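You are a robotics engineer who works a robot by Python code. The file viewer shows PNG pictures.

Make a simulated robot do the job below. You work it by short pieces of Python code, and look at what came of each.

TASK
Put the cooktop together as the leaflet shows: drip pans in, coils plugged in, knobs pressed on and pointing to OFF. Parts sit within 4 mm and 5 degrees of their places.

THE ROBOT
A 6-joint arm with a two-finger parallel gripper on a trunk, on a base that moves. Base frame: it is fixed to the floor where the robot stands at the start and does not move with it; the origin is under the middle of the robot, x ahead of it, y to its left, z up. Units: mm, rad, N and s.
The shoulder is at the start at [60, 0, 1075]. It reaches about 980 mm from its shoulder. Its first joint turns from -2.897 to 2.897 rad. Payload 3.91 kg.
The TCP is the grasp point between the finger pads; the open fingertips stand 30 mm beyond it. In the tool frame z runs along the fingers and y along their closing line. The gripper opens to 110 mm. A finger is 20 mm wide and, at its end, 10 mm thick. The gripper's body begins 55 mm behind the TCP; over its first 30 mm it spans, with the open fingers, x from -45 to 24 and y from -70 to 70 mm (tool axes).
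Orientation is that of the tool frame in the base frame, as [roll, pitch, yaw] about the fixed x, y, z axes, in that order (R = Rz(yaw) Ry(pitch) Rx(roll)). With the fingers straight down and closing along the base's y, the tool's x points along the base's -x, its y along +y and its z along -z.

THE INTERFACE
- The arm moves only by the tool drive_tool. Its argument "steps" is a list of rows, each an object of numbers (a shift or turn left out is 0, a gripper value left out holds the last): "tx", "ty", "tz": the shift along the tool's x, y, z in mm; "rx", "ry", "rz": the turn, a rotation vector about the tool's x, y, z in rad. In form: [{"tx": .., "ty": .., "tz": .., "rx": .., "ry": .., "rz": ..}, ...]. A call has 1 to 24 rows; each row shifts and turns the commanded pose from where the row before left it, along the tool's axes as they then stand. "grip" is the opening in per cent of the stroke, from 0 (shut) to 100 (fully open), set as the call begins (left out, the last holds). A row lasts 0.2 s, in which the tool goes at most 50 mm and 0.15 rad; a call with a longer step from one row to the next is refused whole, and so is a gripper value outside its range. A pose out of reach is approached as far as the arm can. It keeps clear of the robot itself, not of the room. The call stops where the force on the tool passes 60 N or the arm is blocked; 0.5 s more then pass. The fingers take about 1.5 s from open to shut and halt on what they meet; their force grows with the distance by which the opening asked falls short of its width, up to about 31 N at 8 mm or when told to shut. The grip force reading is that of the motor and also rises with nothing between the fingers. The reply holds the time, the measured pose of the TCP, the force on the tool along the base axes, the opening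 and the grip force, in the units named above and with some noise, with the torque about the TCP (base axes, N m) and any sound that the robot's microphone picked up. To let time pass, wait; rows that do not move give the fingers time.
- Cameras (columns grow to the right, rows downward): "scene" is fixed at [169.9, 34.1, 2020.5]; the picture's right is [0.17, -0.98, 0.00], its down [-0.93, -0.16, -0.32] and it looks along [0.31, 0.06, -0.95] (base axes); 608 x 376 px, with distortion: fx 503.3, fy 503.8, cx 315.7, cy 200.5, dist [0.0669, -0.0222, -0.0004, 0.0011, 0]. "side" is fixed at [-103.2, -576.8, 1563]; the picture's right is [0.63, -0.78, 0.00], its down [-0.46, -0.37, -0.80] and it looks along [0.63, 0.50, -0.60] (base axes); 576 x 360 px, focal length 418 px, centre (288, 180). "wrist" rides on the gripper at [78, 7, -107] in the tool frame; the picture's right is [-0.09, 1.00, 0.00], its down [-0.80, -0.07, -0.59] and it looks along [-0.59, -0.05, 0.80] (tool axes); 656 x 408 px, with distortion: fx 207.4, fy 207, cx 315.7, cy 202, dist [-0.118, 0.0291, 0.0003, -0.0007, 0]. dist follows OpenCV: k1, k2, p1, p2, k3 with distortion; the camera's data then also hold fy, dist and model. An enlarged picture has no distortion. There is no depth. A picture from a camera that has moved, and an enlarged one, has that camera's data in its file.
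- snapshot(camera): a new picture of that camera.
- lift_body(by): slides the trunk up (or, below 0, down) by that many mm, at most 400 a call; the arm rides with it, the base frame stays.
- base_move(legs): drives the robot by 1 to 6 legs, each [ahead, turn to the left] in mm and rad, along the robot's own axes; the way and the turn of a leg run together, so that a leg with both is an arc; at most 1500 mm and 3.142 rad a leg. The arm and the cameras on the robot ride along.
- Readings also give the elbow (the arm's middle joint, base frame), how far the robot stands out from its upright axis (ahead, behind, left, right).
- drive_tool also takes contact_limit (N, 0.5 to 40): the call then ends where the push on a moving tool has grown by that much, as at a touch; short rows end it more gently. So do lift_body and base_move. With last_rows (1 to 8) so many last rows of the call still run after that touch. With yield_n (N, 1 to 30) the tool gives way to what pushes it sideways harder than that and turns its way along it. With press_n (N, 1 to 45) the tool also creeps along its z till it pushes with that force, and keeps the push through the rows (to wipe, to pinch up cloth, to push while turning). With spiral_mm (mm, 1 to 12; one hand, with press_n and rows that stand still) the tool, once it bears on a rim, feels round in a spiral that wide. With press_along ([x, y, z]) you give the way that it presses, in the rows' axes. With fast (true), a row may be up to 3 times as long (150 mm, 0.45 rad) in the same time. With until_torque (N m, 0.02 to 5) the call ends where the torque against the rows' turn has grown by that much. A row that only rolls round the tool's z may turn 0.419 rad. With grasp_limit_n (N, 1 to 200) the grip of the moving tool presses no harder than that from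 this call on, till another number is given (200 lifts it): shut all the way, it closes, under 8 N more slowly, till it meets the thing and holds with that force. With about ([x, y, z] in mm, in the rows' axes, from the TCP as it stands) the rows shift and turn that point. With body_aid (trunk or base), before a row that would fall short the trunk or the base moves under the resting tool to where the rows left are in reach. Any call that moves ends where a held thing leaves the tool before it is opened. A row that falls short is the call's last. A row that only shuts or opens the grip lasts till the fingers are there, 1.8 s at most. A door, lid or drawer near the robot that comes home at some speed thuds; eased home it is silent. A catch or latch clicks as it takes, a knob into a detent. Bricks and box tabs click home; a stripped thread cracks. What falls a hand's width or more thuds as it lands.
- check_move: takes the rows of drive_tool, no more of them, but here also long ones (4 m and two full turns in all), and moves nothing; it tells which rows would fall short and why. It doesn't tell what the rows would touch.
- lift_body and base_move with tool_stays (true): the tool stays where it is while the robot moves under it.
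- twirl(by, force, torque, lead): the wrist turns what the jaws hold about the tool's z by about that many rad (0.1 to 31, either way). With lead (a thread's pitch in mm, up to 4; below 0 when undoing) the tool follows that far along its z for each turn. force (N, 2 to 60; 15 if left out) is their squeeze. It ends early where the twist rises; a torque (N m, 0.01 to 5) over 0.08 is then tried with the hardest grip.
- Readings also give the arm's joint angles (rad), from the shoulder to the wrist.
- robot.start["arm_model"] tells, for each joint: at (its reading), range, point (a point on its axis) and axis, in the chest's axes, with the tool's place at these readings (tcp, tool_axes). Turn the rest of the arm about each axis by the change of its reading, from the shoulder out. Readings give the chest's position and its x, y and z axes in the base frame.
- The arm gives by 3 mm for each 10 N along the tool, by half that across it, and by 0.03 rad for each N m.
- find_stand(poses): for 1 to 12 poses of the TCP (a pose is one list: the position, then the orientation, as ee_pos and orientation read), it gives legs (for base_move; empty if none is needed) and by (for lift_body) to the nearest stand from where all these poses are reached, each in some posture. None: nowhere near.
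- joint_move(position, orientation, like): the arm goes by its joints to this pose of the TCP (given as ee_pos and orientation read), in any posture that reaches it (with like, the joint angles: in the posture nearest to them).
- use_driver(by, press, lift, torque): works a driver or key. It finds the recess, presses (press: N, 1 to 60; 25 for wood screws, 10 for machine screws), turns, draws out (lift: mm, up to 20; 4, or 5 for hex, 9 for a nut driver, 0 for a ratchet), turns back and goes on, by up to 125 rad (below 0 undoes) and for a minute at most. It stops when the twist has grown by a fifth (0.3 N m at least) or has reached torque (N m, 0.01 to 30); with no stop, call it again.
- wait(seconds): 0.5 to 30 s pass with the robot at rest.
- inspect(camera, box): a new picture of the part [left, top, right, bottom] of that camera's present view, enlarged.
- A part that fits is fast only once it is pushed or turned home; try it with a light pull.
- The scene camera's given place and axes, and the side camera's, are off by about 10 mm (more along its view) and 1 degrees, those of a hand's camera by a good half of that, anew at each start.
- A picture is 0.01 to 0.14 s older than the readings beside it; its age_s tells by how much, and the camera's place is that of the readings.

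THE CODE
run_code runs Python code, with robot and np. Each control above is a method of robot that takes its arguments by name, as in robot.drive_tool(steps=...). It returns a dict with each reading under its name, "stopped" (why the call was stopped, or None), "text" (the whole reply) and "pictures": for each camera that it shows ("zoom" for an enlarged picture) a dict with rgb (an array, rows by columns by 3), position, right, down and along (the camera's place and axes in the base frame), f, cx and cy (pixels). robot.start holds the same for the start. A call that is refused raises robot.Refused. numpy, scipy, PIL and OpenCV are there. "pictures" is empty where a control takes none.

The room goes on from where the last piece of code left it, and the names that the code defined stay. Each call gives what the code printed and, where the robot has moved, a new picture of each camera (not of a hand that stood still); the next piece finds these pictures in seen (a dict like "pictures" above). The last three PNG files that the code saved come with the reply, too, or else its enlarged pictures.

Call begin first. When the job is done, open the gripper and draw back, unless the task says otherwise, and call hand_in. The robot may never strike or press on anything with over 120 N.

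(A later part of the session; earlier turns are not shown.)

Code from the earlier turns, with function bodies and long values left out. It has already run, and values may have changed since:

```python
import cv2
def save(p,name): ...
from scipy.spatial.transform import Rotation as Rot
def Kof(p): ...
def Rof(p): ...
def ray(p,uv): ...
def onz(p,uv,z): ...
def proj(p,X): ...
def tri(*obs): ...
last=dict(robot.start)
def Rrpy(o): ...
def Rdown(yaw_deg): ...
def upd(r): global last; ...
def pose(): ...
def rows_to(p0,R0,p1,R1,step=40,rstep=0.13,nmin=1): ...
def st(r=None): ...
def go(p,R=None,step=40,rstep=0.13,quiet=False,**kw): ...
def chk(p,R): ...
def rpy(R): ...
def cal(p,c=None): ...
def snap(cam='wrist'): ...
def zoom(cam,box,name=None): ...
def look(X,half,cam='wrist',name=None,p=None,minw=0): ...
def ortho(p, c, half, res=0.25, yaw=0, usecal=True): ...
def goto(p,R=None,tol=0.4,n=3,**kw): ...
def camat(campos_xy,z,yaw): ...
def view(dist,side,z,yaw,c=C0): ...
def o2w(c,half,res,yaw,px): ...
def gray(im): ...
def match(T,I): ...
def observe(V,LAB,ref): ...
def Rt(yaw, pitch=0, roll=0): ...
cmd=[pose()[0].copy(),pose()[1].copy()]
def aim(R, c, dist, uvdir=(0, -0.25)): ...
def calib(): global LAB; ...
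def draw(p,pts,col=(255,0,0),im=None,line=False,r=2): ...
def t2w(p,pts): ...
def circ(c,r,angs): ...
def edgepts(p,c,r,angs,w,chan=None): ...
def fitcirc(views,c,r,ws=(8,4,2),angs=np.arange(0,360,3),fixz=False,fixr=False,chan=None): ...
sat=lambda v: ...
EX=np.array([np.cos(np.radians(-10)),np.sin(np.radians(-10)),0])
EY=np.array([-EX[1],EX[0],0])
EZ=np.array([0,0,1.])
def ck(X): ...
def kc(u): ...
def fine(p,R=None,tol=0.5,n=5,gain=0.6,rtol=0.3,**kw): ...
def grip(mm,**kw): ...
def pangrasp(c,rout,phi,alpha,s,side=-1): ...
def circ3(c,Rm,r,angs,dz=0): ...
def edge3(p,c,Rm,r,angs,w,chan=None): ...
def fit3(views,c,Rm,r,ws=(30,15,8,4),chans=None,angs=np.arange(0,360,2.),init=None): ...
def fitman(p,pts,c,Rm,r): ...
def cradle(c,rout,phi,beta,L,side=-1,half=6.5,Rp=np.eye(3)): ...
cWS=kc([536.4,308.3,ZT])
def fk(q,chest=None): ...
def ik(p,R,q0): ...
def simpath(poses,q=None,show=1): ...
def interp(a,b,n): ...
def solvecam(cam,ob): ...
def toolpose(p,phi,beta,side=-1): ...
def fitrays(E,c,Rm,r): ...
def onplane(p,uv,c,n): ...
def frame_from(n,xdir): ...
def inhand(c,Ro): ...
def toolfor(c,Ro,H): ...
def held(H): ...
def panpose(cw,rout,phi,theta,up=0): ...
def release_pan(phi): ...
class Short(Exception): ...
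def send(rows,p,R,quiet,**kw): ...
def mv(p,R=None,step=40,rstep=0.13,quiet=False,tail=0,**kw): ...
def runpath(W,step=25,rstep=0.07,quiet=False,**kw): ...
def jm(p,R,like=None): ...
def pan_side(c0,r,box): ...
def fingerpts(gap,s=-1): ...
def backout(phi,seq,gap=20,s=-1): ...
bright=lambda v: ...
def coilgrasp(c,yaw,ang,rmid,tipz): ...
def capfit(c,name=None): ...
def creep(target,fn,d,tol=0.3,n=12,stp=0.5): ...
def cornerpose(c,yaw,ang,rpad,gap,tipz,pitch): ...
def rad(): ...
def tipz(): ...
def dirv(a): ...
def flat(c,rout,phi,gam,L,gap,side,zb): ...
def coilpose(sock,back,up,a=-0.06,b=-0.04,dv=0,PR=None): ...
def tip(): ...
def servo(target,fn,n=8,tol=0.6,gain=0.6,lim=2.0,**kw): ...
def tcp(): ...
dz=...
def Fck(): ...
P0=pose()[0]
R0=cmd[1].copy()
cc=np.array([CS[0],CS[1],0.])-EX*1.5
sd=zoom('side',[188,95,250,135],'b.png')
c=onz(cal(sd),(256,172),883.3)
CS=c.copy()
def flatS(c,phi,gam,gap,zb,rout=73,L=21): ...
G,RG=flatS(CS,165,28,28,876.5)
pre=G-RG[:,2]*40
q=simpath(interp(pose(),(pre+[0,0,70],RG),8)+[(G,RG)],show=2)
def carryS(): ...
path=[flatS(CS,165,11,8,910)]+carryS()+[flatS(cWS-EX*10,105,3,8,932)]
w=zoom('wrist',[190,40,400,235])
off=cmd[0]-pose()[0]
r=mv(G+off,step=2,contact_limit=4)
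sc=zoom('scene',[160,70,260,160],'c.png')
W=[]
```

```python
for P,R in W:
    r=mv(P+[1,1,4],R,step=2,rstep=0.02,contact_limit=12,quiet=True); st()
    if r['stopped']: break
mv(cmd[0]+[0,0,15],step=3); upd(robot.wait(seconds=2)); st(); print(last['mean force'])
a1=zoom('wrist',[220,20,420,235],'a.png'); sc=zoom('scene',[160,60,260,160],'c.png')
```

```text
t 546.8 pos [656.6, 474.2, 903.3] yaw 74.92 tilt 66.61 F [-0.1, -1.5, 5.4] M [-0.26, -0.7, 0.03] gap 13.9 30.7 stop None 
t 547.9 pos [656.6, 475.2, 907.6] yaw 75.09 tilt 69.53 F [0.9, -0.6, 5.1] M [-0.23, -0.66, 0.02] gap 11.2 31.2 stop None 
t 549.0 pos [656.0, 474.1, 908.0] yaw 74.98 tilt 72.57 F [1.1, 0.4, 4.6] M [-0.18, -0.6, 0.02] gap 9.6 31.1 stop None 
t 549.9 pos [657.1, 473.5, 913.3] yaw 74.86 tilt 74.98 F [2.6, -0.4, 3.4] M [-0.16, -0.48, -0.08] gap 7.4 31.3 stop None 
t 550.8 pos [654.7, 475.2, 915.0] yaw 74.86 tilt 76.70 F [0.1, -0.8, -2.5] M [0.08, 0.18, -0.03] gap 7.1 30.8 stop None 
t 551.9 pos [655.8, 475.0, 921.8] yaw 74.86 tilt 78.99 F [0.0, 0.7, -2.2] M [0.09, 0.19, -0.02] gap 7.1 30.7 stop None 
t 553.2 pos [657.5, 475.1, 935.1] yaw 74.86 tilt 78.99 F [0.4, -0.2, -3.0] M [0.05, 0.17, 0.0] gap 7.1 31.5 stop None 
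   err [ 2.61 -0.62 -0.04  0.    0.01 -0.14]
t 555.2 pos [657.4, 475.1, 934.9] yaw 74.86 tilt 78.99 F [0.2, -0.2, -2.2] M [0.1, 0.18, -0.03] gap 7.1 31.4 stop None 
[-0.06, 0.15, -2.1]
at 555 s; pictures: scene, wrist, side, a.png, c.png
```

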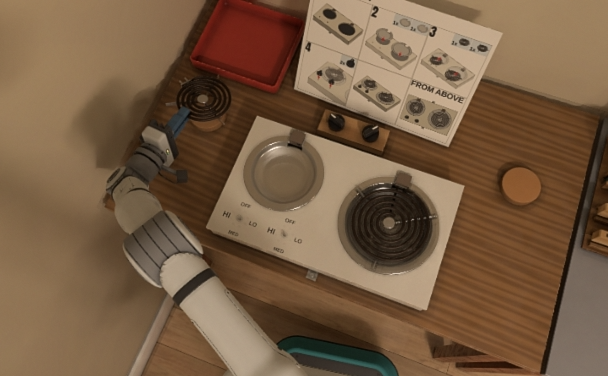

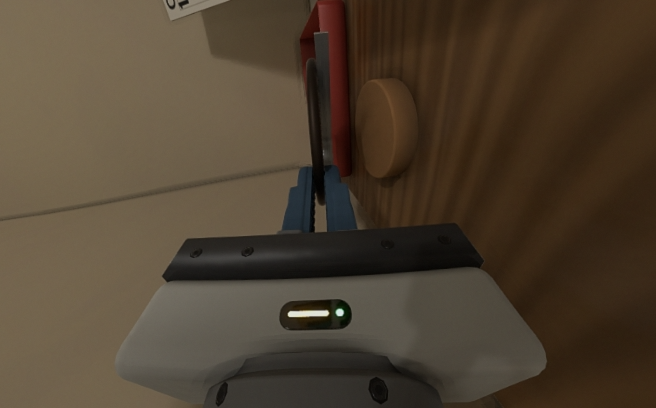

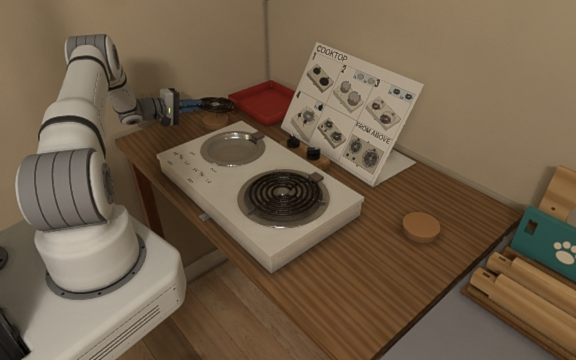

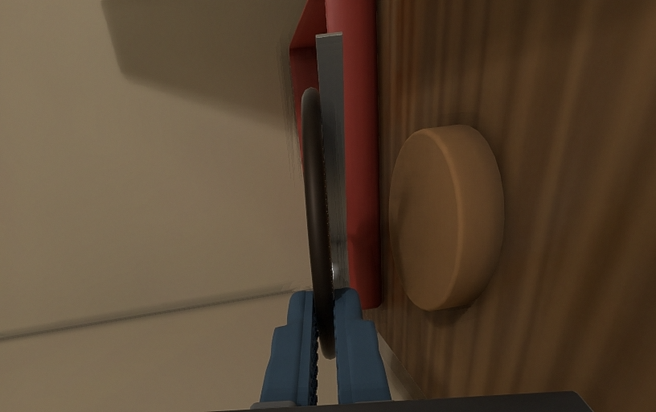

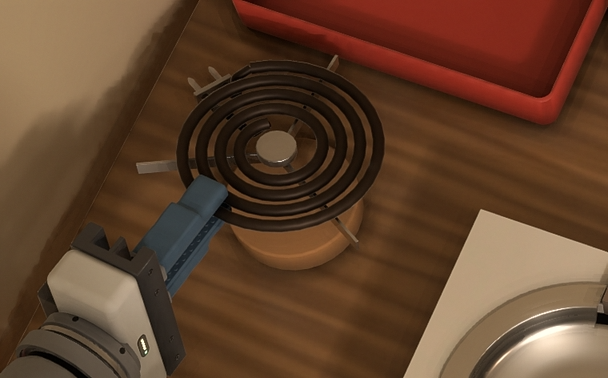

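```python
runpath(carryS()+[flatS(cWS-EX*20,105,5,8,970)],step=9,rstep=0.035,contact_limit=10); upd(robot.wait(seconds=1)); st(); print(np.degrees(last['joint angles']))
ss=zoom('scene',[228,118,335,220],'a.png'); ds=zoom('side',[180,100,275,165],'b.png'); sz=zoom('scene',[275,118,320,158],'c.png')
```

```text
t 567.4 pos [553.1, 294.8, 975.3] yaw 15.10 tilt 85.12 F [0.1, -0.8, -2.1] M [0.2, 0.04, 0.0] gap 7.1 31.1 stop None 
   err [-0.42 -1.35  0.53 -0.05 -0.25  0.1 ]
t 568.4 pos [553.2, 294.9, 975.3] yaw 15.10 tilt 85.12 F [-0.9, -0.1, -1.9] M [0.21, 0.04, -0.01] gap 7.1 30.9 stop None 
[-48.19  74.03   0.    66.41 -60.5  106.28  56.38]
at 568 s; pictures: scene, wrist, side, a.png, b.png, c.png
```

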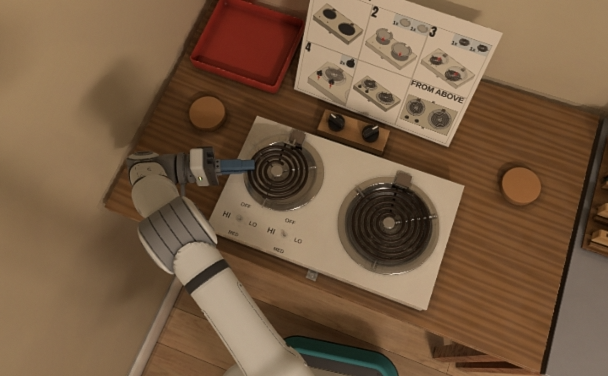

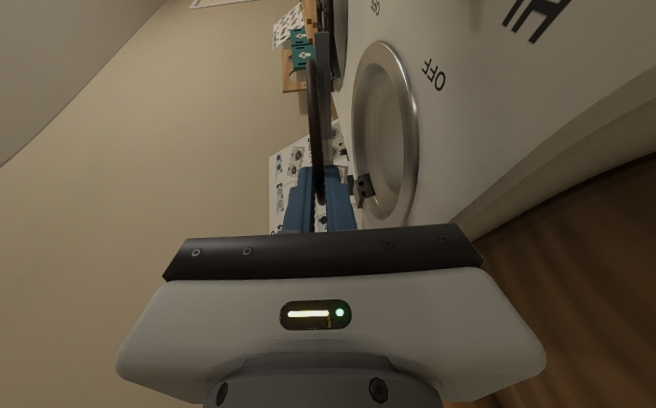

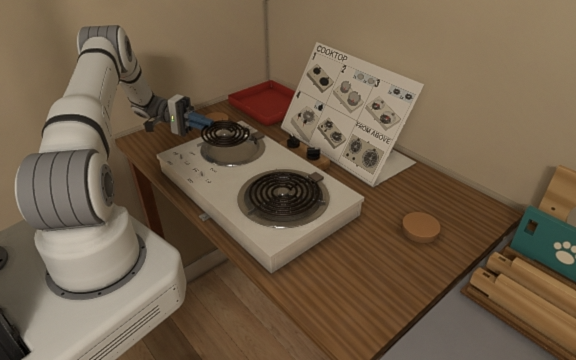

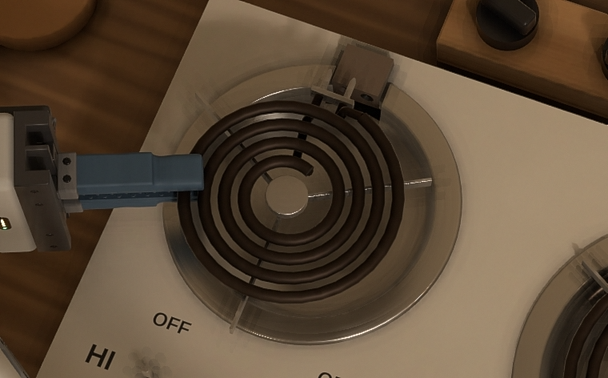

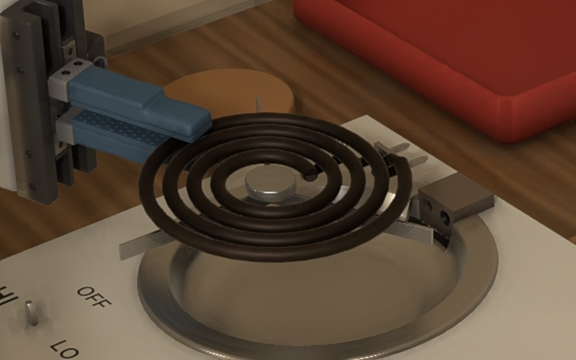

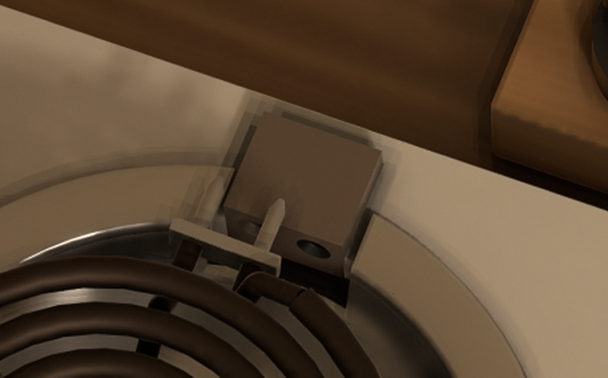

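```python
P,R=pose(); n=R[:,1]*np.sign(R[2,1])
cap,e=tri((cal(ss),(286.5,195)),(cal(ds),(271,179))); print('cap',ck(cap),e,'tool',R.T@(cap-P))
T={}
for k,a_,b_ in [('prongL',(sz,(222,178)),(411,144)),('prongR',(sz,(282,198)),(428,157)),('armR',(ss,(430,181)),(432,229)),('armF',(ss,(231,332)),(120,246)),('armL',(ss,(195,92)),(258,98))]:
    X,e=tri((cal(a_[0]),a_[1]),(cal(ds),b_)); T[k]=X; d=X-cap; print(k,ck(X),e,'r %.1f ang %.1f dz %.1f'%(np.linalg.norm(d-n*(d@n)),np.degrees(np.arctan2(d[1],d[0])),d@n))
m=(T['prongL']+T['prongR'])/2-cap
HC=inhand(cap,frame_from(n,m)); PR=held(HC)[1].T@m; print(PR)
print('holes',[ck(tri((cal(sz),a_),(cal(ds),b_))[0]) for a_,b_ in[((254,227),(427,205)),((313,249),(444,218))]])
SKS=np.array([615.7,308.4,910.3])
c,Ro=coilpose(SKS,5,0,a=-0.065,b=0.044,PR=PR); P,R=toolfor(c,Ro,HC)
print('armL bottom',ck(c+Ro@[44,77,-15]),'armF',ck(c+Ro@[-88,0,-15]),'armR',ck(c+Ro@[44,-77,-15]))
print([ck(P+R@np.array(v)).round(0) for v in [(0,15,30),(0,20,5),(0,24,-15),(0,25,-35),(24,70,-55),(24,25,-55)]])
simpath([(P,R)])
```

```text
cap [514.92 308.88 969.44] [0.5, 0.5] tool [13.63 -0.97 79.53]
prongL [609.98 319.69 949.64] [0.6, 0.6] r 96.1 ang -3.5 dz -17.5
prongR [610.34 304.36 948.3 ] [0.2, 0.2] r 96.2 ang -12.7 dz -17.6
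armR [559.44 233.43 956.46] [1.0, 1.0] r 88.4 ang -69.5 dz -5.5
armF [424.31 306.56 967.5 ] [1.0, 1.0] r 90.5 ang 171.5 dz -4.7
armL [558.66 387.69 968.02] [0.8, 0.8] r 89.9 ang 51.0 dz -6.2
[ 95.87   0.   -17.55]
holes [array([616.32, 316.49, 910.58]), array([616.09, 300.48, 909.79])]
armL bottom [559.1  385.07 919.59] armF [427.38 307.76 924.75] armR [559.1  231.21 912.82]
[array([507., 359., 921.]), array([497., 382., 918.]), array([488., 400., 915.]), array([480., 418., 915.]), array([447., 429., 873.]), array([450., 427., 918.])]
0 [555. 293. 938.] [-48.  80.   0.  61. -60. 107.  54.] wrist [506. 492. 951.]
at 568 s; pictures: none, as the robot has not moved
```

```python
c,Ro=coilpose(SKS,4,6,a=-0.065,b=0.044,PR=PR); P,R=toolfor(c,Ro,HC)
mv(P+[0,0,25],R,step=5,rstep=0.03,contact_limit=5); fine(P,R,step=2,n=3,contact_limit=5)
servo([612.5,308.4,911],tip,contact_limit=4)
def plugviews():
    global sz,dz
    sz=zoom('scene',[275,118,320,158],'a.png'); dz=zoom('side',[240,126,272,148],'b.png')
plugviews()
```

```text
t 569.3 pos [558.0, 292.2, 968.3] yaw 14.47 tilt 86.21 F [0.4, -0.2, -2.0] M [0.17, 0.01, 0.01] gap 7.1 31.4 stop None 
   err [ 1.56 -1.05 -0.48  0.03 -0.24  0.18]
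t 572.5 pos [556.5, 293.3, 944.1] yaw 14.42 tilt 86.21 F [-0.1, 0.1, -1.7] M [0.18, 0.05, 0.0] gap 7.1 30.7 stop None 
   fine err [0.06 0.05 0.32] [ 0.03 -0.24  0.13] 0
servo [611.91 308.83 910.58] 4 [-0.7, 0.0, -2.1] [0.16, 0.01, 0.05]
at 577 s; pictures: scene, wrist, side, a.png, b.png
```

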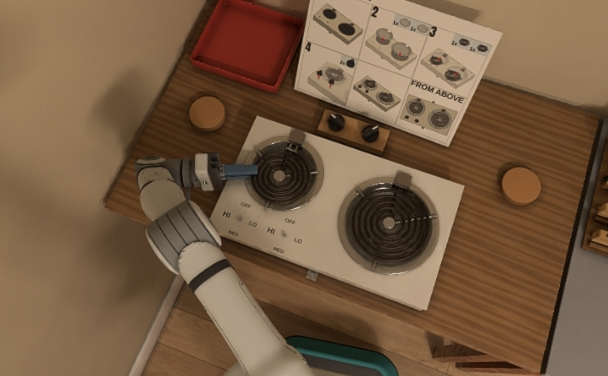

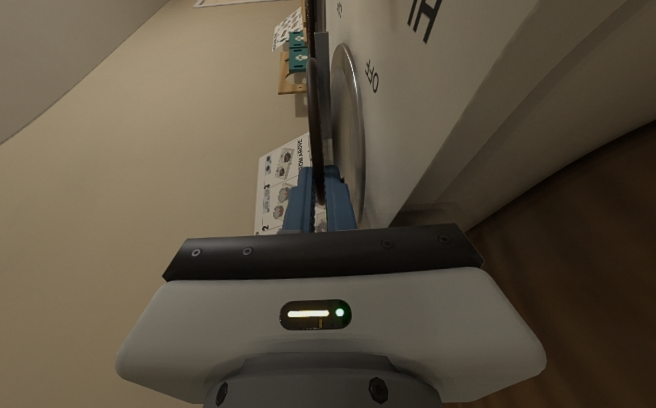

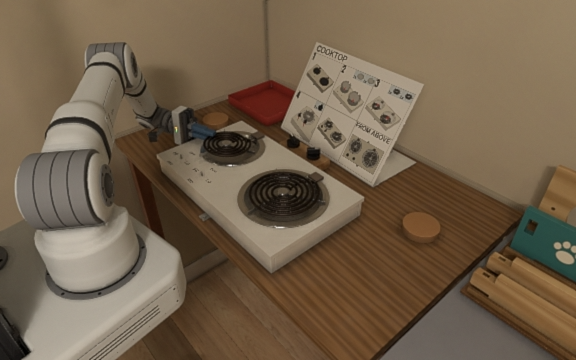

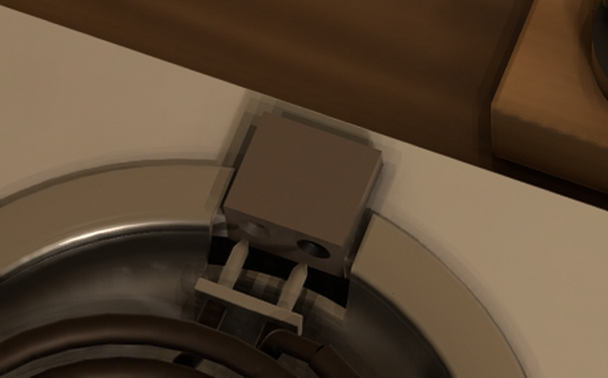

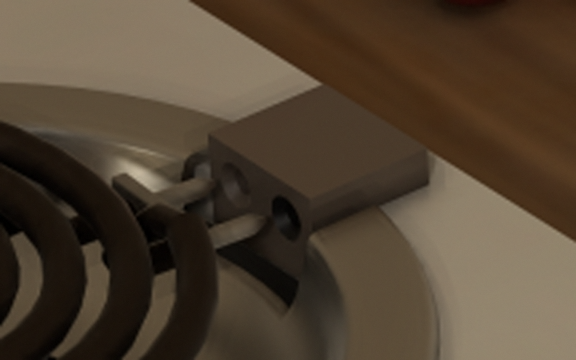

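```python
tl=ck(tri((cal(sz),(246,240)),(cal(dz),(218,184)))[0]); tr=ck(tri((cal(sz),(305,264)),(cal(dz),(268,220)))[0])
hl=ck(tri((cal(sz),(254,227)),(cal(dz),(235,184)))[0]); hr=ck(tri((cal(sz),(313,249)),(cal(dz),(286,217)))[0])
print(tl,tr,hl,hr)
goal=tip()+(hl+hr-tl-tr)/2; print('goal',goal)
for k in range(9):
    d=np.clip((goal-tip())*0.5,-0.7,0.7); d[0]=1.4 if k>0 else 0.5
    r=mv(cmd[0]+kc(d),step=0.6,contact_limit=4,quiet=True,tail=3); print(tip(),Fck(),last['moment'])
    if r['stopped'] or Fck()[0]<-2.5: break
plugviews()
```

```text
[612.48 316.82 910.94] [611.8  300.38 910.74] [616.8  316.75 909.42] [616.44 300.38 909.71]
goal [616.39 308.79 909.3 ]
[611.89 308.93 910.58] [-0.06  0.44 -2.15] [0.17, 0.02, -0.01]
[613.47 309.2  911.68] [-0.46  0.08 -2.34] [0.19, -0.02, -0.01]
[615.38 307.67 909.02] [ 0.17 -0.09 -1.95] [0.13, 0.02, -0.01]
[616.18 308.77 910.08] [ 0.2  -0.04 -2.08] [0.14, 0.02, -0.03]
[617.34 309.31 910.13] [-0.23 -0.04 -1.16] [0.06, 0.04, 0.03]
[618.36 309.71 909.42] [ 0.21 -0.16 -2.06] [0.13, -0.01, 0.0]
[618.55 308.92 909.11] [ 0.1   0.28 -1.57] [0.07, 0.02, 0.08]
[620.69 307.99 910.94] [-0.61 -0.16 -2.21] [0.1, 0.07, -0.04]
[622.83 308.57 909.64] [-0.32  0.24 -1.28] [-0.02, 0.05, -0.04]
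at 589 s; pictures: scene, wrist, side, a.png, b.png
```

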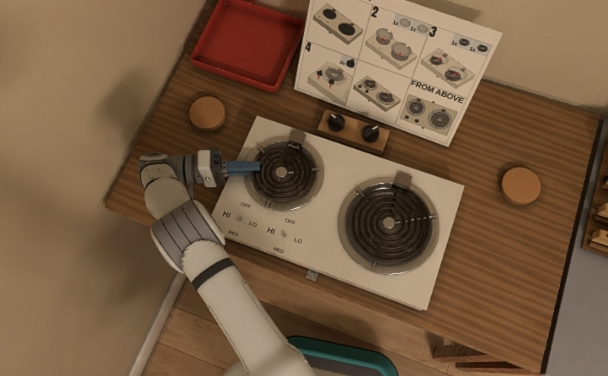

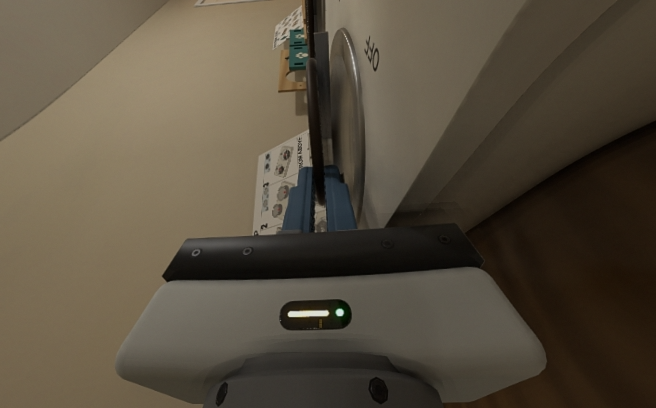

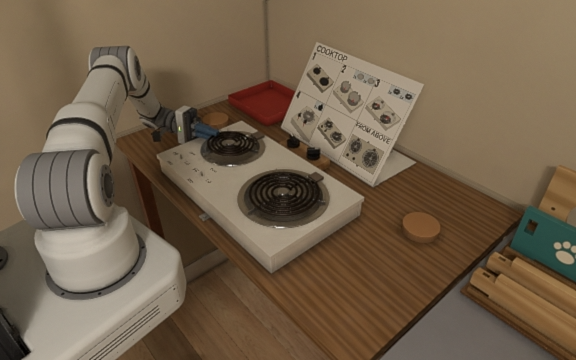

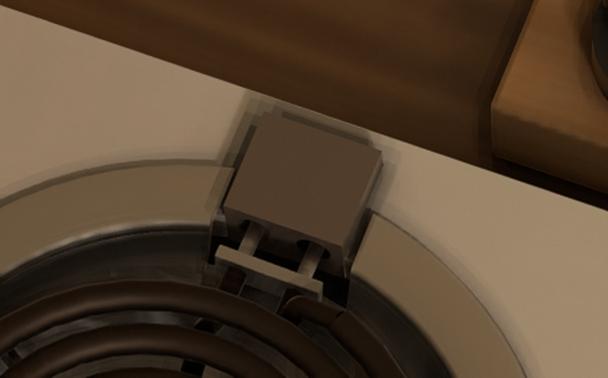

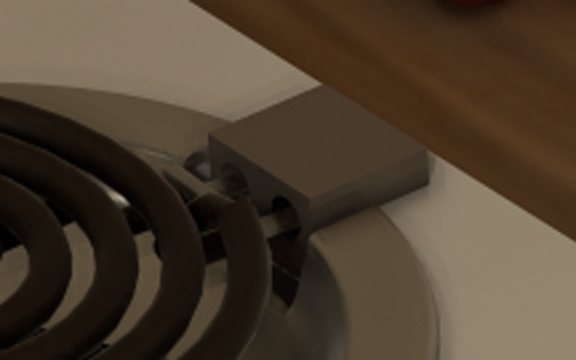

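```python
for k in range(2):
    d=np.clip((goal-tip())*0.4,-0.5,0.5); d[0]=1.1
    r=mv(cmd[0]+kc(d),step=0.6,contact_limit=4,quiet=True,tail=3); print(tip(),Fck(),last['moment'])
    if r['stopped'] or Fck()[0]<-2.5: break
mv(cmd[0]+[0,0,1.0],step=0.7,quiet=True,tail=1)
grip(12)
phi=np.degrees(np.arctan2(-cmd[1][1,2],-cmd[1][0,2])); ax=np.cross(dirv(phi),EZ)
piv=cmd[0]+cmd[1]@np.array([0,6,29.]); P0,R0=cmd[0].copy(),cmd[1].copy(); W=[]
for ang,out,up in [(2,6,0),(5,14,0),(7,24,0),(8,33,0.5)]:
    Q=Rot.from_rotvec(ax*np.radians(ang)).as_matrix(); W.append((piv+Q@(P0-piv)+dirv(88)*out+EZ*up,Q@R0))
runpath(W,step=1.5,rstep=0.02,contact_limit=6); print(np.degrees(last['joint angles']))
plugviews(); ss=zoom('scene',[228,118,335,220],'c.png')
```

```text
[623.41 307.47 909.85] [-0.79  0.08 -2.02] [0.05, 0.08, -0.14]
[624.29 309.25 909.28] [-0.66 -0.21 -1.04] [-0.01, 0.02, -0.05]
t 593.4 pos [568.4, 290.7, 936.6] yaw 14.30 tilt 86.27 F [0.6, -1.3, -0.7] M [0.01, -0.02, 0.04] gap 11.8 0.6 stop None 
t 598.3 pos [569.3, 322.7, 940.5] yaw 14.64 tilt 78.25 F [0.1, -0.1, 0.3] M [0.01, -0.01, -0.04] gap 11.4 0.2 stop None 
   err [-1.17 -0.94 -1.32 -0.02 -0.2   0.03]
[-48.41  79.98   0.    53.97 -56.89 104.79  49.79]
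at 598 s; pictures: scene, wrist, side, a.png, b.png, c.png
```

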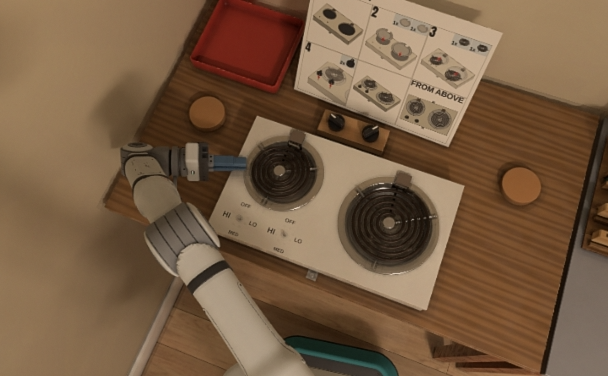

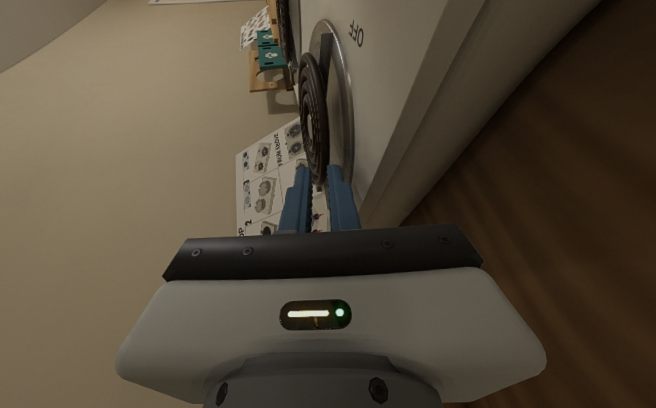

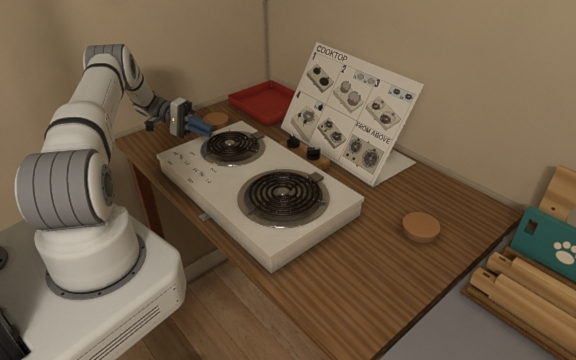

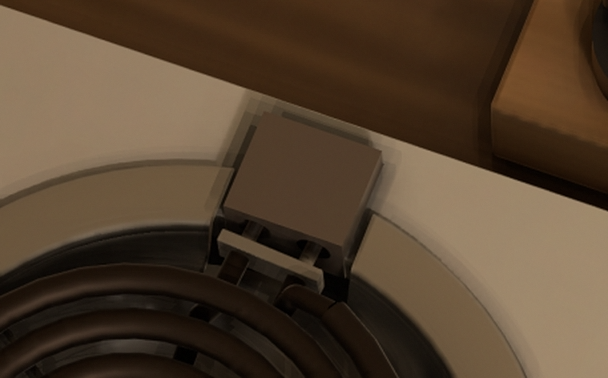

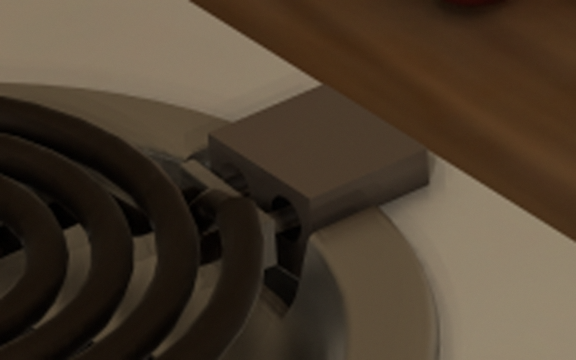

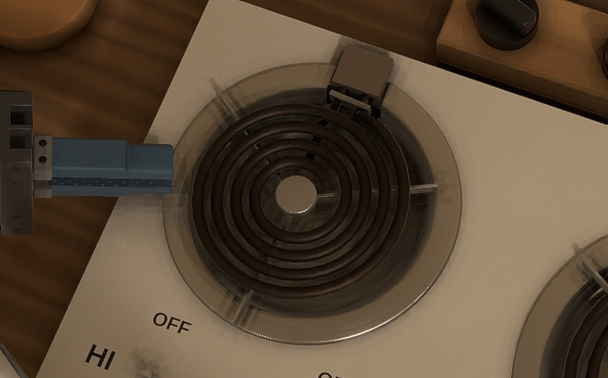

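```python
mv(cmd[0]+dirv(phi)*5+[0,0,15],step=5,contact_limit=5); mv(cmd[0]+[0,0,70],step=15)
tgt=(kc([440,322,1120]),Rdown(-15))
simpath(interp(pose(),tgt,8),show=3)
mv(*tgt,step=20,rstep=0.07,grip=16/1.1)
upd(robot.lift_body(by=-105)); cmd[0]=cmd[0]-[0,0,105]; st()
mv(kc([438,322,975]),Rdown(-15),step=10); upd(robot.wait(seconds=0.5))
c0=kc([445,322,921]); w=look(c0,30,minw=60); o=ortho(w,c0,30,0.1,-10); cv2.drawMarker(o,(300,300),(255,0,0)); save(o,'a.png')
print('cap',ck(onz(cal(ss),(296,194),927.6)))
ds=zoom('side',[185,115,285,178],'b.png')
```

```text
t 599.5 pos [568.7, 328.0, 956.7] yaw 14.70 tilt 78.25 F [0.4, -0.1, -0.2] M [0.04, -0.03, -0.03] gap 11.4 0.1 stop None 
   err [-0.55 -0.49 -0.12 -0.02 -0.2   0.09]
t 601.0 pos [570.3, 327.4, 1026.3] yaw 14.70 tilt 78.25 F [0.3, 0.1, -0.5] M [-0.02, -0.03, -0.01] gap 11.4 0.1 stop None 
   err [ 1.05 -1.09 -0.52 -0.02 -0.2   0.09]
0 [ 560.  317. 1038.] [-48.  64.   0.  67. -50. 100.  51.] wrist [ 521.  504. 1113.] 
3 [ 530.  284. 1073.] [-42.  44.   0.  85. -31.  78.  58.] wrist [ 517.  414. 1231.] 
6 [ 499.  252. 1108.] [-33.  27.   0. 103. -10.  56.  51.] wrist [ 499.  287. 1310.] 
7 [ 489.  241. 1120.] [-29.  22.   0. 108.   0.  50.  44.] wrist [ 489.  241. 1325.] 
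t 605.6 pos [488.7, 238.4, 1120.7] yaw -15.16 tilt 0.46 F [-0.3, 0.3, 0.0] M [-0.01, 0.0, -0.05] gap 15.4 0.0 stop None 
   err [-0.53 -2.3   0.7  -0.09 -0.45 -0.16]
t 607.4 pos [489.8, 237.1, 1015.3] yaw -15.16 tilt 0.46 F [-0.7, -0.1, -0.5] M [-0.01, 0.03, -0.01] gap 15.4 0.0 stop None 
t 608.8 pos [487.4, 240.2, 976.5] yaw -15.27 tilt 0.41 F [0.6, 1.1, 0.1] M [-0.01, 0.01, -0.01] gap 15.4 0.1 stop None 
   err [ 0.14 -0.85  1.5  -0.02 -0.41 -0.27]
cap [531.57 313.51 927.6 ]
at 609 s; pictures: scene, wrist, side, a.png, b.png
```

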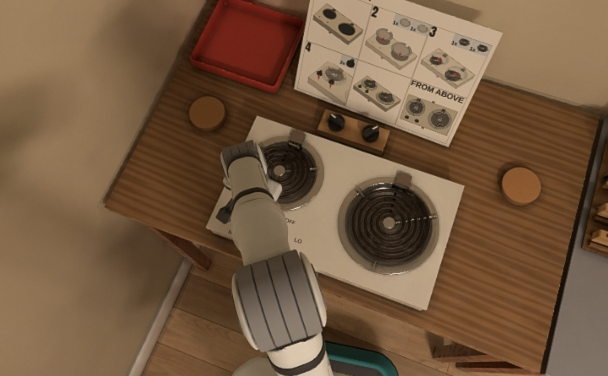

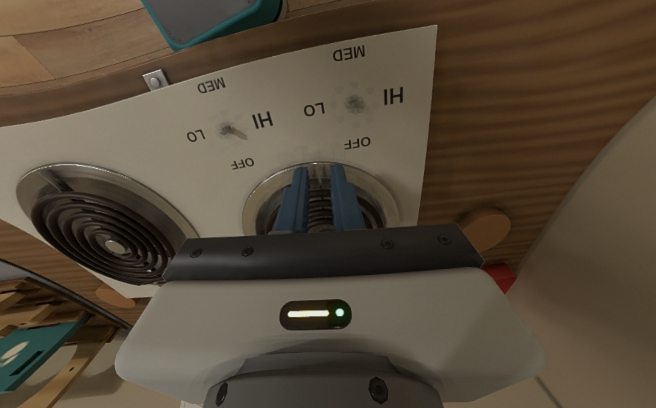

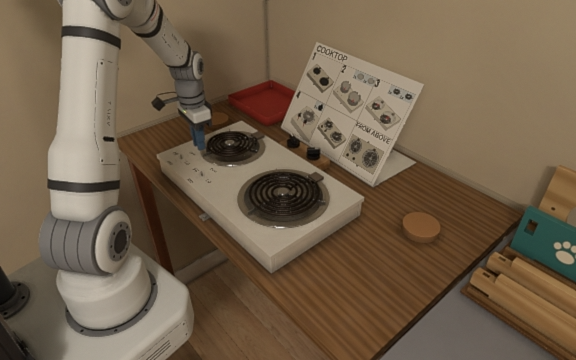

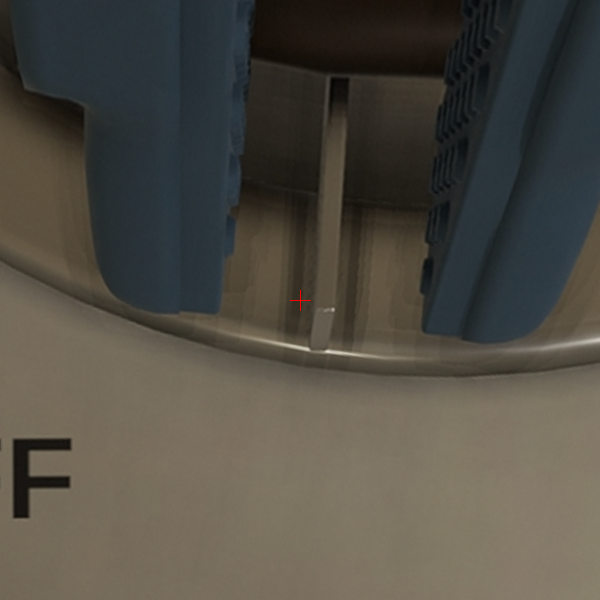

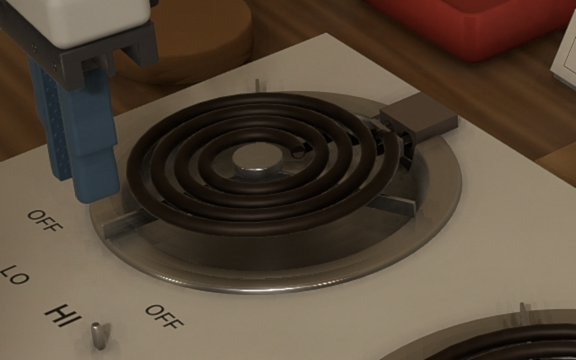

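```python
fine(kc([444.3,319.6,960]),Rdown(-13.9),n=3)
r=mv(cmd[0]-[0,0,15],step=1.5,contact_limit=3.5); print(tcp())
if not r['stopped']:
    grip(0)
    mv(cmd[0]+EY*(308.4-tcp()[1]),Rot.from_euler('z',3.9,degrees=True).as_matrix()@cmd[1],step=1,rstep=0.01,contact_limit=5,tail=2); print(tcp())
    z0=tcp()[2]
    sz=zoom('scene',[275,118,320,158],'a.png')
    for k in range(10):
        F=Fck()
        if F[0]>-1.5: d=np.clip((np.array([0,308.4,z0])-tcp())*0.4,-0.5,0.5)
        else: d=np.clip(F*0.12,-0.7,0.7)
        d[0]=1.3
        r=mv(cmd[0]+kc(d),step=0.6,quiet=True,tail=3); print(tcp(),Fck(),last['moment'],[l for l in r['text'].split('\n') if 'sound' in l or 'click' in l])
        if r['stopped'] or Fck()[0]<-10: break
    sz=zoom('scene',[275,118,320,158],'b.png'); dz=zoom('side',[240,126,272,148],'c.png')
```

```text
t 611.4 pos [493.8, 239.5, 958.4] yaw -13.96 tilt 0.16 F [-0.4, -0.2, 0.2] M [-0.01, 0.0, 0.0] gap 15.4 0.0 stop None 
   fine err [ 0.75  1.91 -1.6 ] [-0.13  0.09 -0.06] 2
t 613.8 pos [493.8, 236.7, 944.5] yaw -13.96 tilt 0.16 F [0.5, -0.6, 0.4] M [0.02, 0.04, -0.04] gap 15.4 0.0 stop None 
   err [ 1.27 -2.26  1.66 -0.27 -0.55 -0.09]
[445.2  318.85 944.5 ]
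t 614.5 pos [494.1, 236.6, 944.1] yaw -13.84 tilt 0.15 F [0.5, -1.3, -0.2] M [0.02, -0.01, 0.03] gap 1.3 31.2 stop None 
t 617.7 pos [492.3, 227.8, 943.0] yaw -10.18 tilt 0.25 F [-0.6, 0.4, 1.2] M [0.05, 0.15, 0.03] gap 1.3 31.2 stop stopped in row 13: the force on the tool changed by as much as was asked; the commanded pose now lies on the row's line, as far along as the tool got 
   err [ 1.57 -0.91  0.16  0.04 -0.44 -0.21]
[445.26 309.83 943.  ]
[444.95 308.15 943.  ] [0.14 0.47 0.99] [0.03, 0.12, -0.01] []
[444.97 308.05 943.  ] [ 0.46 -0.07  0.67] [-0.03, 0.14, -0.02] []
[449.29 310.03 943.1 ] [-1.11  0.33  1.18] [-0.04, 0.01, -0.03] []
[448.98 306.62 944.1 ] [ 0.33 -3.62  1.19] [-0.09, 0.0, 0.03] []
[448.99 306.52 944.1 ] [-1.66 -3.18  3.33] [-0.05, 0.02, 0.06] []
[448.96 306.11 944.1 ] [-5.29 -2.12  3.65] [-0.04, -0.05, 0.08] []
[449.06 306.13 944.1 ] [-7.25 -1.18  0.94] [-0.05, 0.02, 0.08] []
[449.16 306.15 944.2 ] [-8.96 -1.54  0.28] [-0.02, 0.08, 0.09] []
[449.16 306.15 944.2 ] [-12.59   0.42   1.8 ] [0.03, 0.16, 0.09] []
at 629 s; pictures: scene, wrist, side, a.png, b.png, c.png
```

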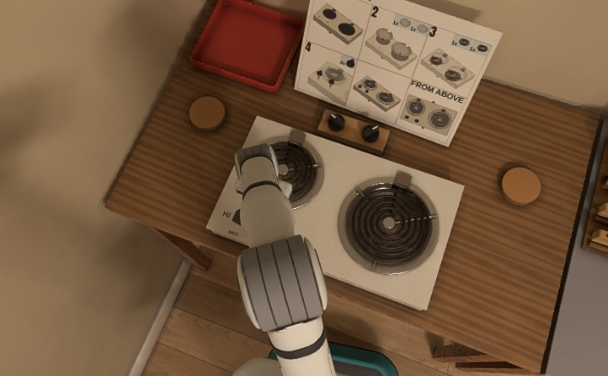

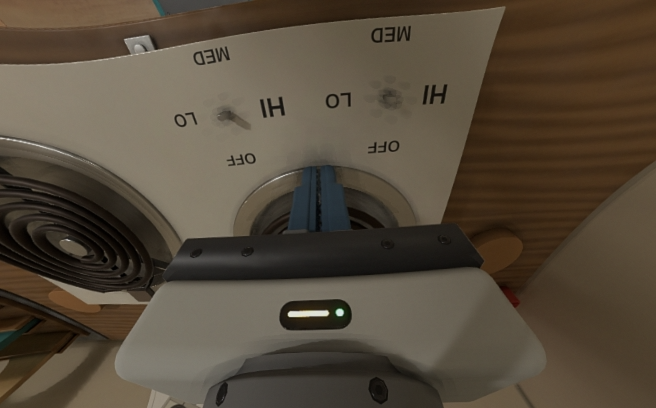

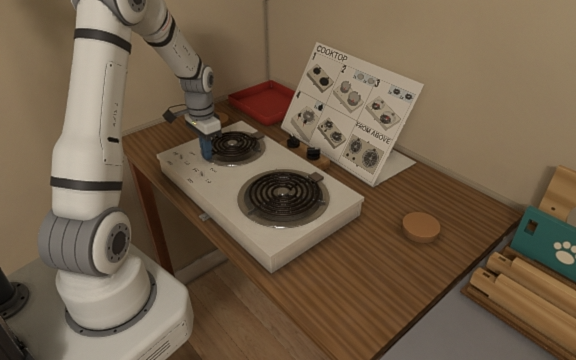

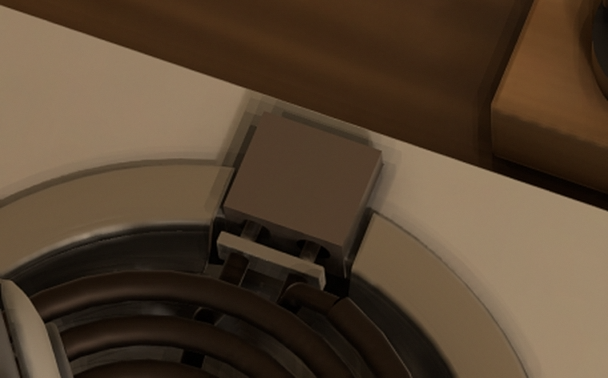

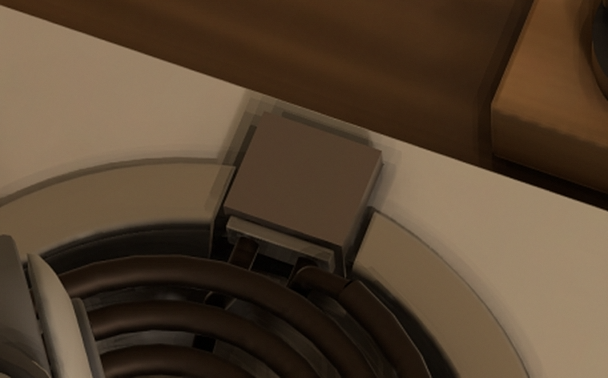

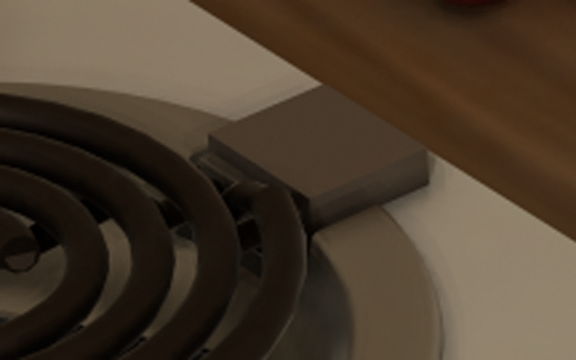

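```python
for k in range(12):
    F=Fck(); d=np.array([-1.0,np.clip(F[1]*0.1,-1,1),np.clip(F[2]*0.15,-1,1)])
    r=mv(cmd[0]+kc(d),step=0.8,quiet=True,tail=3); print(tcp(),Fck())
    if Fck()[0]>3.5 or tcp()[0]<447: break
mv(cmd[0]+kc([1.0,0,0.5]),step=1,quiet=True,tail=3); print(tcp(),Fck())
grip(14); mv(cmd[0]+kc([-2,0,10]),step=3,contact_limit=5); mv(cmd[0]+[0,0,50],step=15)
mv(kc([480,130,1010]),Rdown(-10),grip=100); upd(robot.wait(seconds=1))
ss=zoom('scene',[228,118,335,220],'a.png'); ds=zoom('side',[185,115,285,178],'b.png'); zoom('scene',[312,100,395,160],'c.png')
```

```text
[449.83 306.98 944.1 ] [-9.77  0.33  0.99]
[449.91 307.09 944.  ] [-9.25 -1.89  1.31]
[449.81 307.07 944.  ] [-6.42 -1.35  0.73]
[449.83 306.98 944.1 ] [-2.52 -0.52 -0.37]
[449.81 307.07 944.1 ] [-1.32 -3.05  0.11]
[449.83 306.98 944.1 ] [-0.25 -0.57 -0.19]
[449.63 306.94 944.1 ] [ 3.6  -0.86 -4.88]
[449.63 306.94 944.1 ] [ 2.07  0.3  -2.82]
t 639.7 pos [495.3, 223.9, 946.0] yaw -10.12 tilt 0.31 F [0.7, -0.3, -0.9] M [0.02, -0.01, 0.0] gap 13.7 0.1 stop None 
t 641.0 pos [494.1, 224.9, 955.8] yaw -10.12 tilt 0.31 F [0.8, 0.8, -0.6] M [0.02, 0.02, 0.01] gap 13.7 0.0 stop None 
   err [-1.52 -0.41  1.14  0.11 -0.02  0.06]
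t 642.7 pos [493.9, 225.4, 1004.7] yaw -10.12 tilt 0.40 F [0.4, 0.1, -0.4] M [0.0, 0.0, -0.02] gap 13.7 0.2 stop None 
   err [-1.72  0.09  0.04  0.13  0.09  0.06]
t 644.2 pos [493.0, 48.1, 1008.4] yaw -10.06 tilt 0.49 F [0.9, 0.6, 0.1] M [0.02, 0.0, 0.03] gap 109.7 0.2 stop None 
   err [-2.28  3.43 -1.6   0.47  0.15 -0.06]
at 645 s; pictures: scene, wrist, side, a.png, b.png, c.png
```

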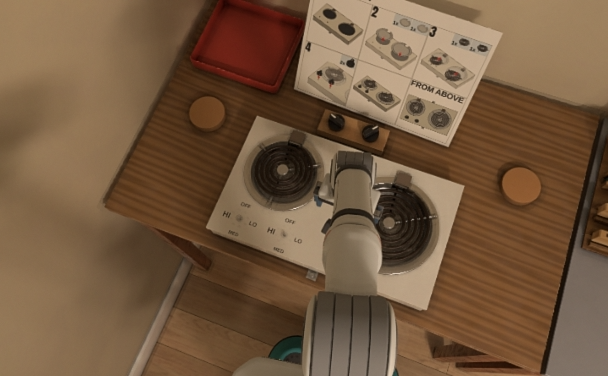

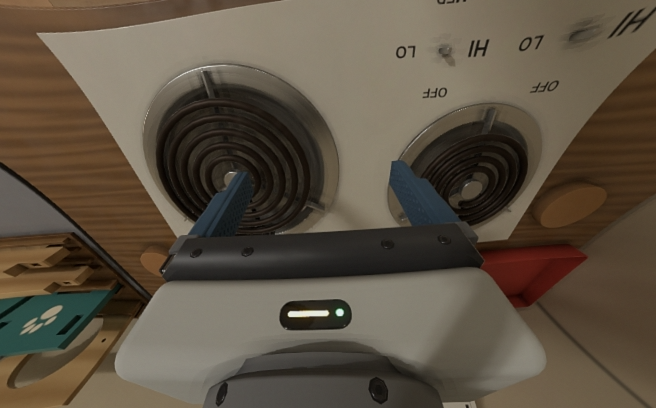

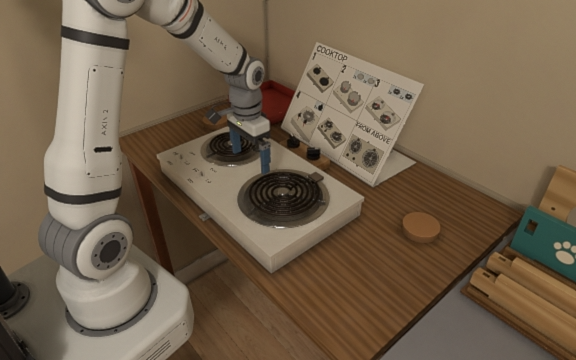

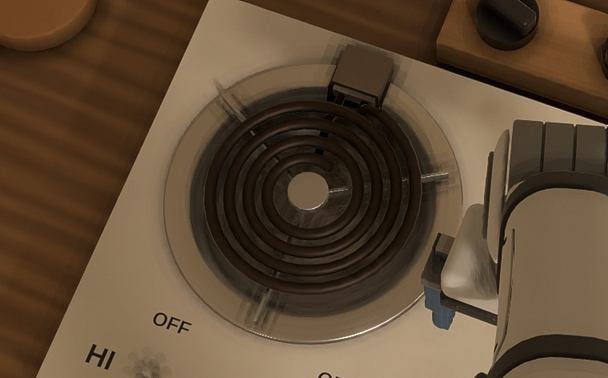

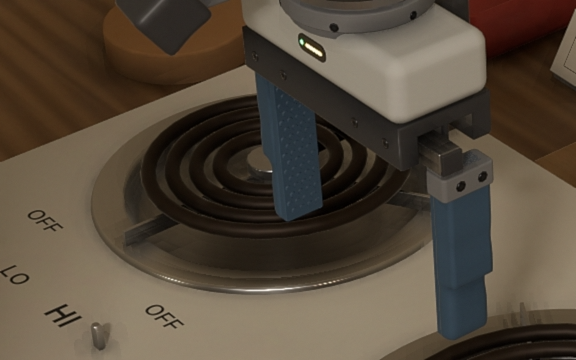

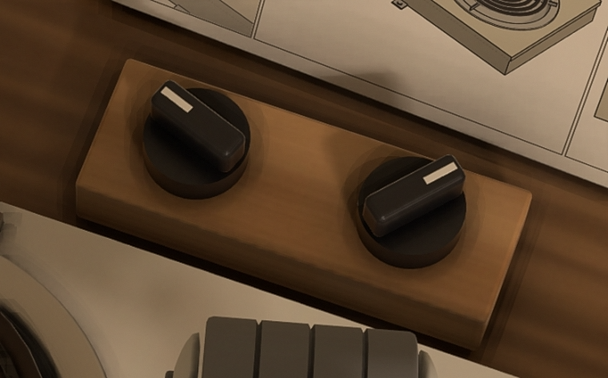

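```python
c,r_=fitcirc([ss],cWS+[1,-1,1.5],95,ws=(3,1.5),fixz=True,fixr=True); print(ck(c),ck(onz(cal(ss),(308,190),927.6)))
ST={'L':kc([394,354.7,918]),'R':kc([394,244.7,918])}
VST={}
for k in 'RL':
    VST[k]=[]
    for yaw,pit,dist in [(-10,20,160),(-10,-15,165),(80,0,165)]:
        R=Rt(yaw,pit,0); P=aim(R,ST[k],dist,(0,-0.42)); P[2]=max(P[2],972)
        mv(P,R,step=25,rstep=0.1,quiet=True); upd(robot.wait(seconds=0.5)); st()
        VST[k].append(look(ST[k],8,minw=50))
    save(np.hstack([p['rgb'][:,120:536] for p in VST[k]]),k+'.png')
```

```text
circle [582.47 208.52 911.5 ] 95 n 120 mad 0.49
[537.41 306.49 911.5 ] [536.73 307.51 927.6 ]
t 647.1 pos [485.5, 159.4, 971.4] yaw -10.23 tilt 19.88 F [1.1, 0.4, -0.1] M [-0.02, 0.02, 0.0] gap 109.7 0.1 stop None 
t 649.5 pos [452.0, 164.5, 980.2] yaw -10.12 tilt 15.01 F [0.3, -0.2, 0.5] M [0.0, 0.0, -0.03] gap 109.7 0.1 stop None 
t 653.6 pos [438.0, 210.7, 973.7] yaw 80.13 tilt 0.09 F [-0.9, -0.1, -0.4] M [-0.03, 0.02, 0.05] gap 109.7 0.1 stop None 
t 657.8 pos [502.1, 267.4, 972.9] yaw -9.83 tilt 19.94 F [-0.4, -0.6, 0.1] M [0.0, 0.0, 0.03] gap 109.7 0.0 stop None 
t 660.2 pos [471.7, 272.6, 978.7] yaw -10.12 tilt 15.07 F [0.7, -0.2, 0.0] M [-0.01, -0.02, 0.01] gap 109.7 0.1 stop None 
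t 664.2 pos [458.9, 318.8, 974.0] yaw 79.62 tilt 0.16 F [0.3, -0.7, 0.9] M [-0.01, -0.01, -0.02] gap 109.7 0.1 stop None
at 664 s; pictures: scene, wrist, side, R.png, L.png
```

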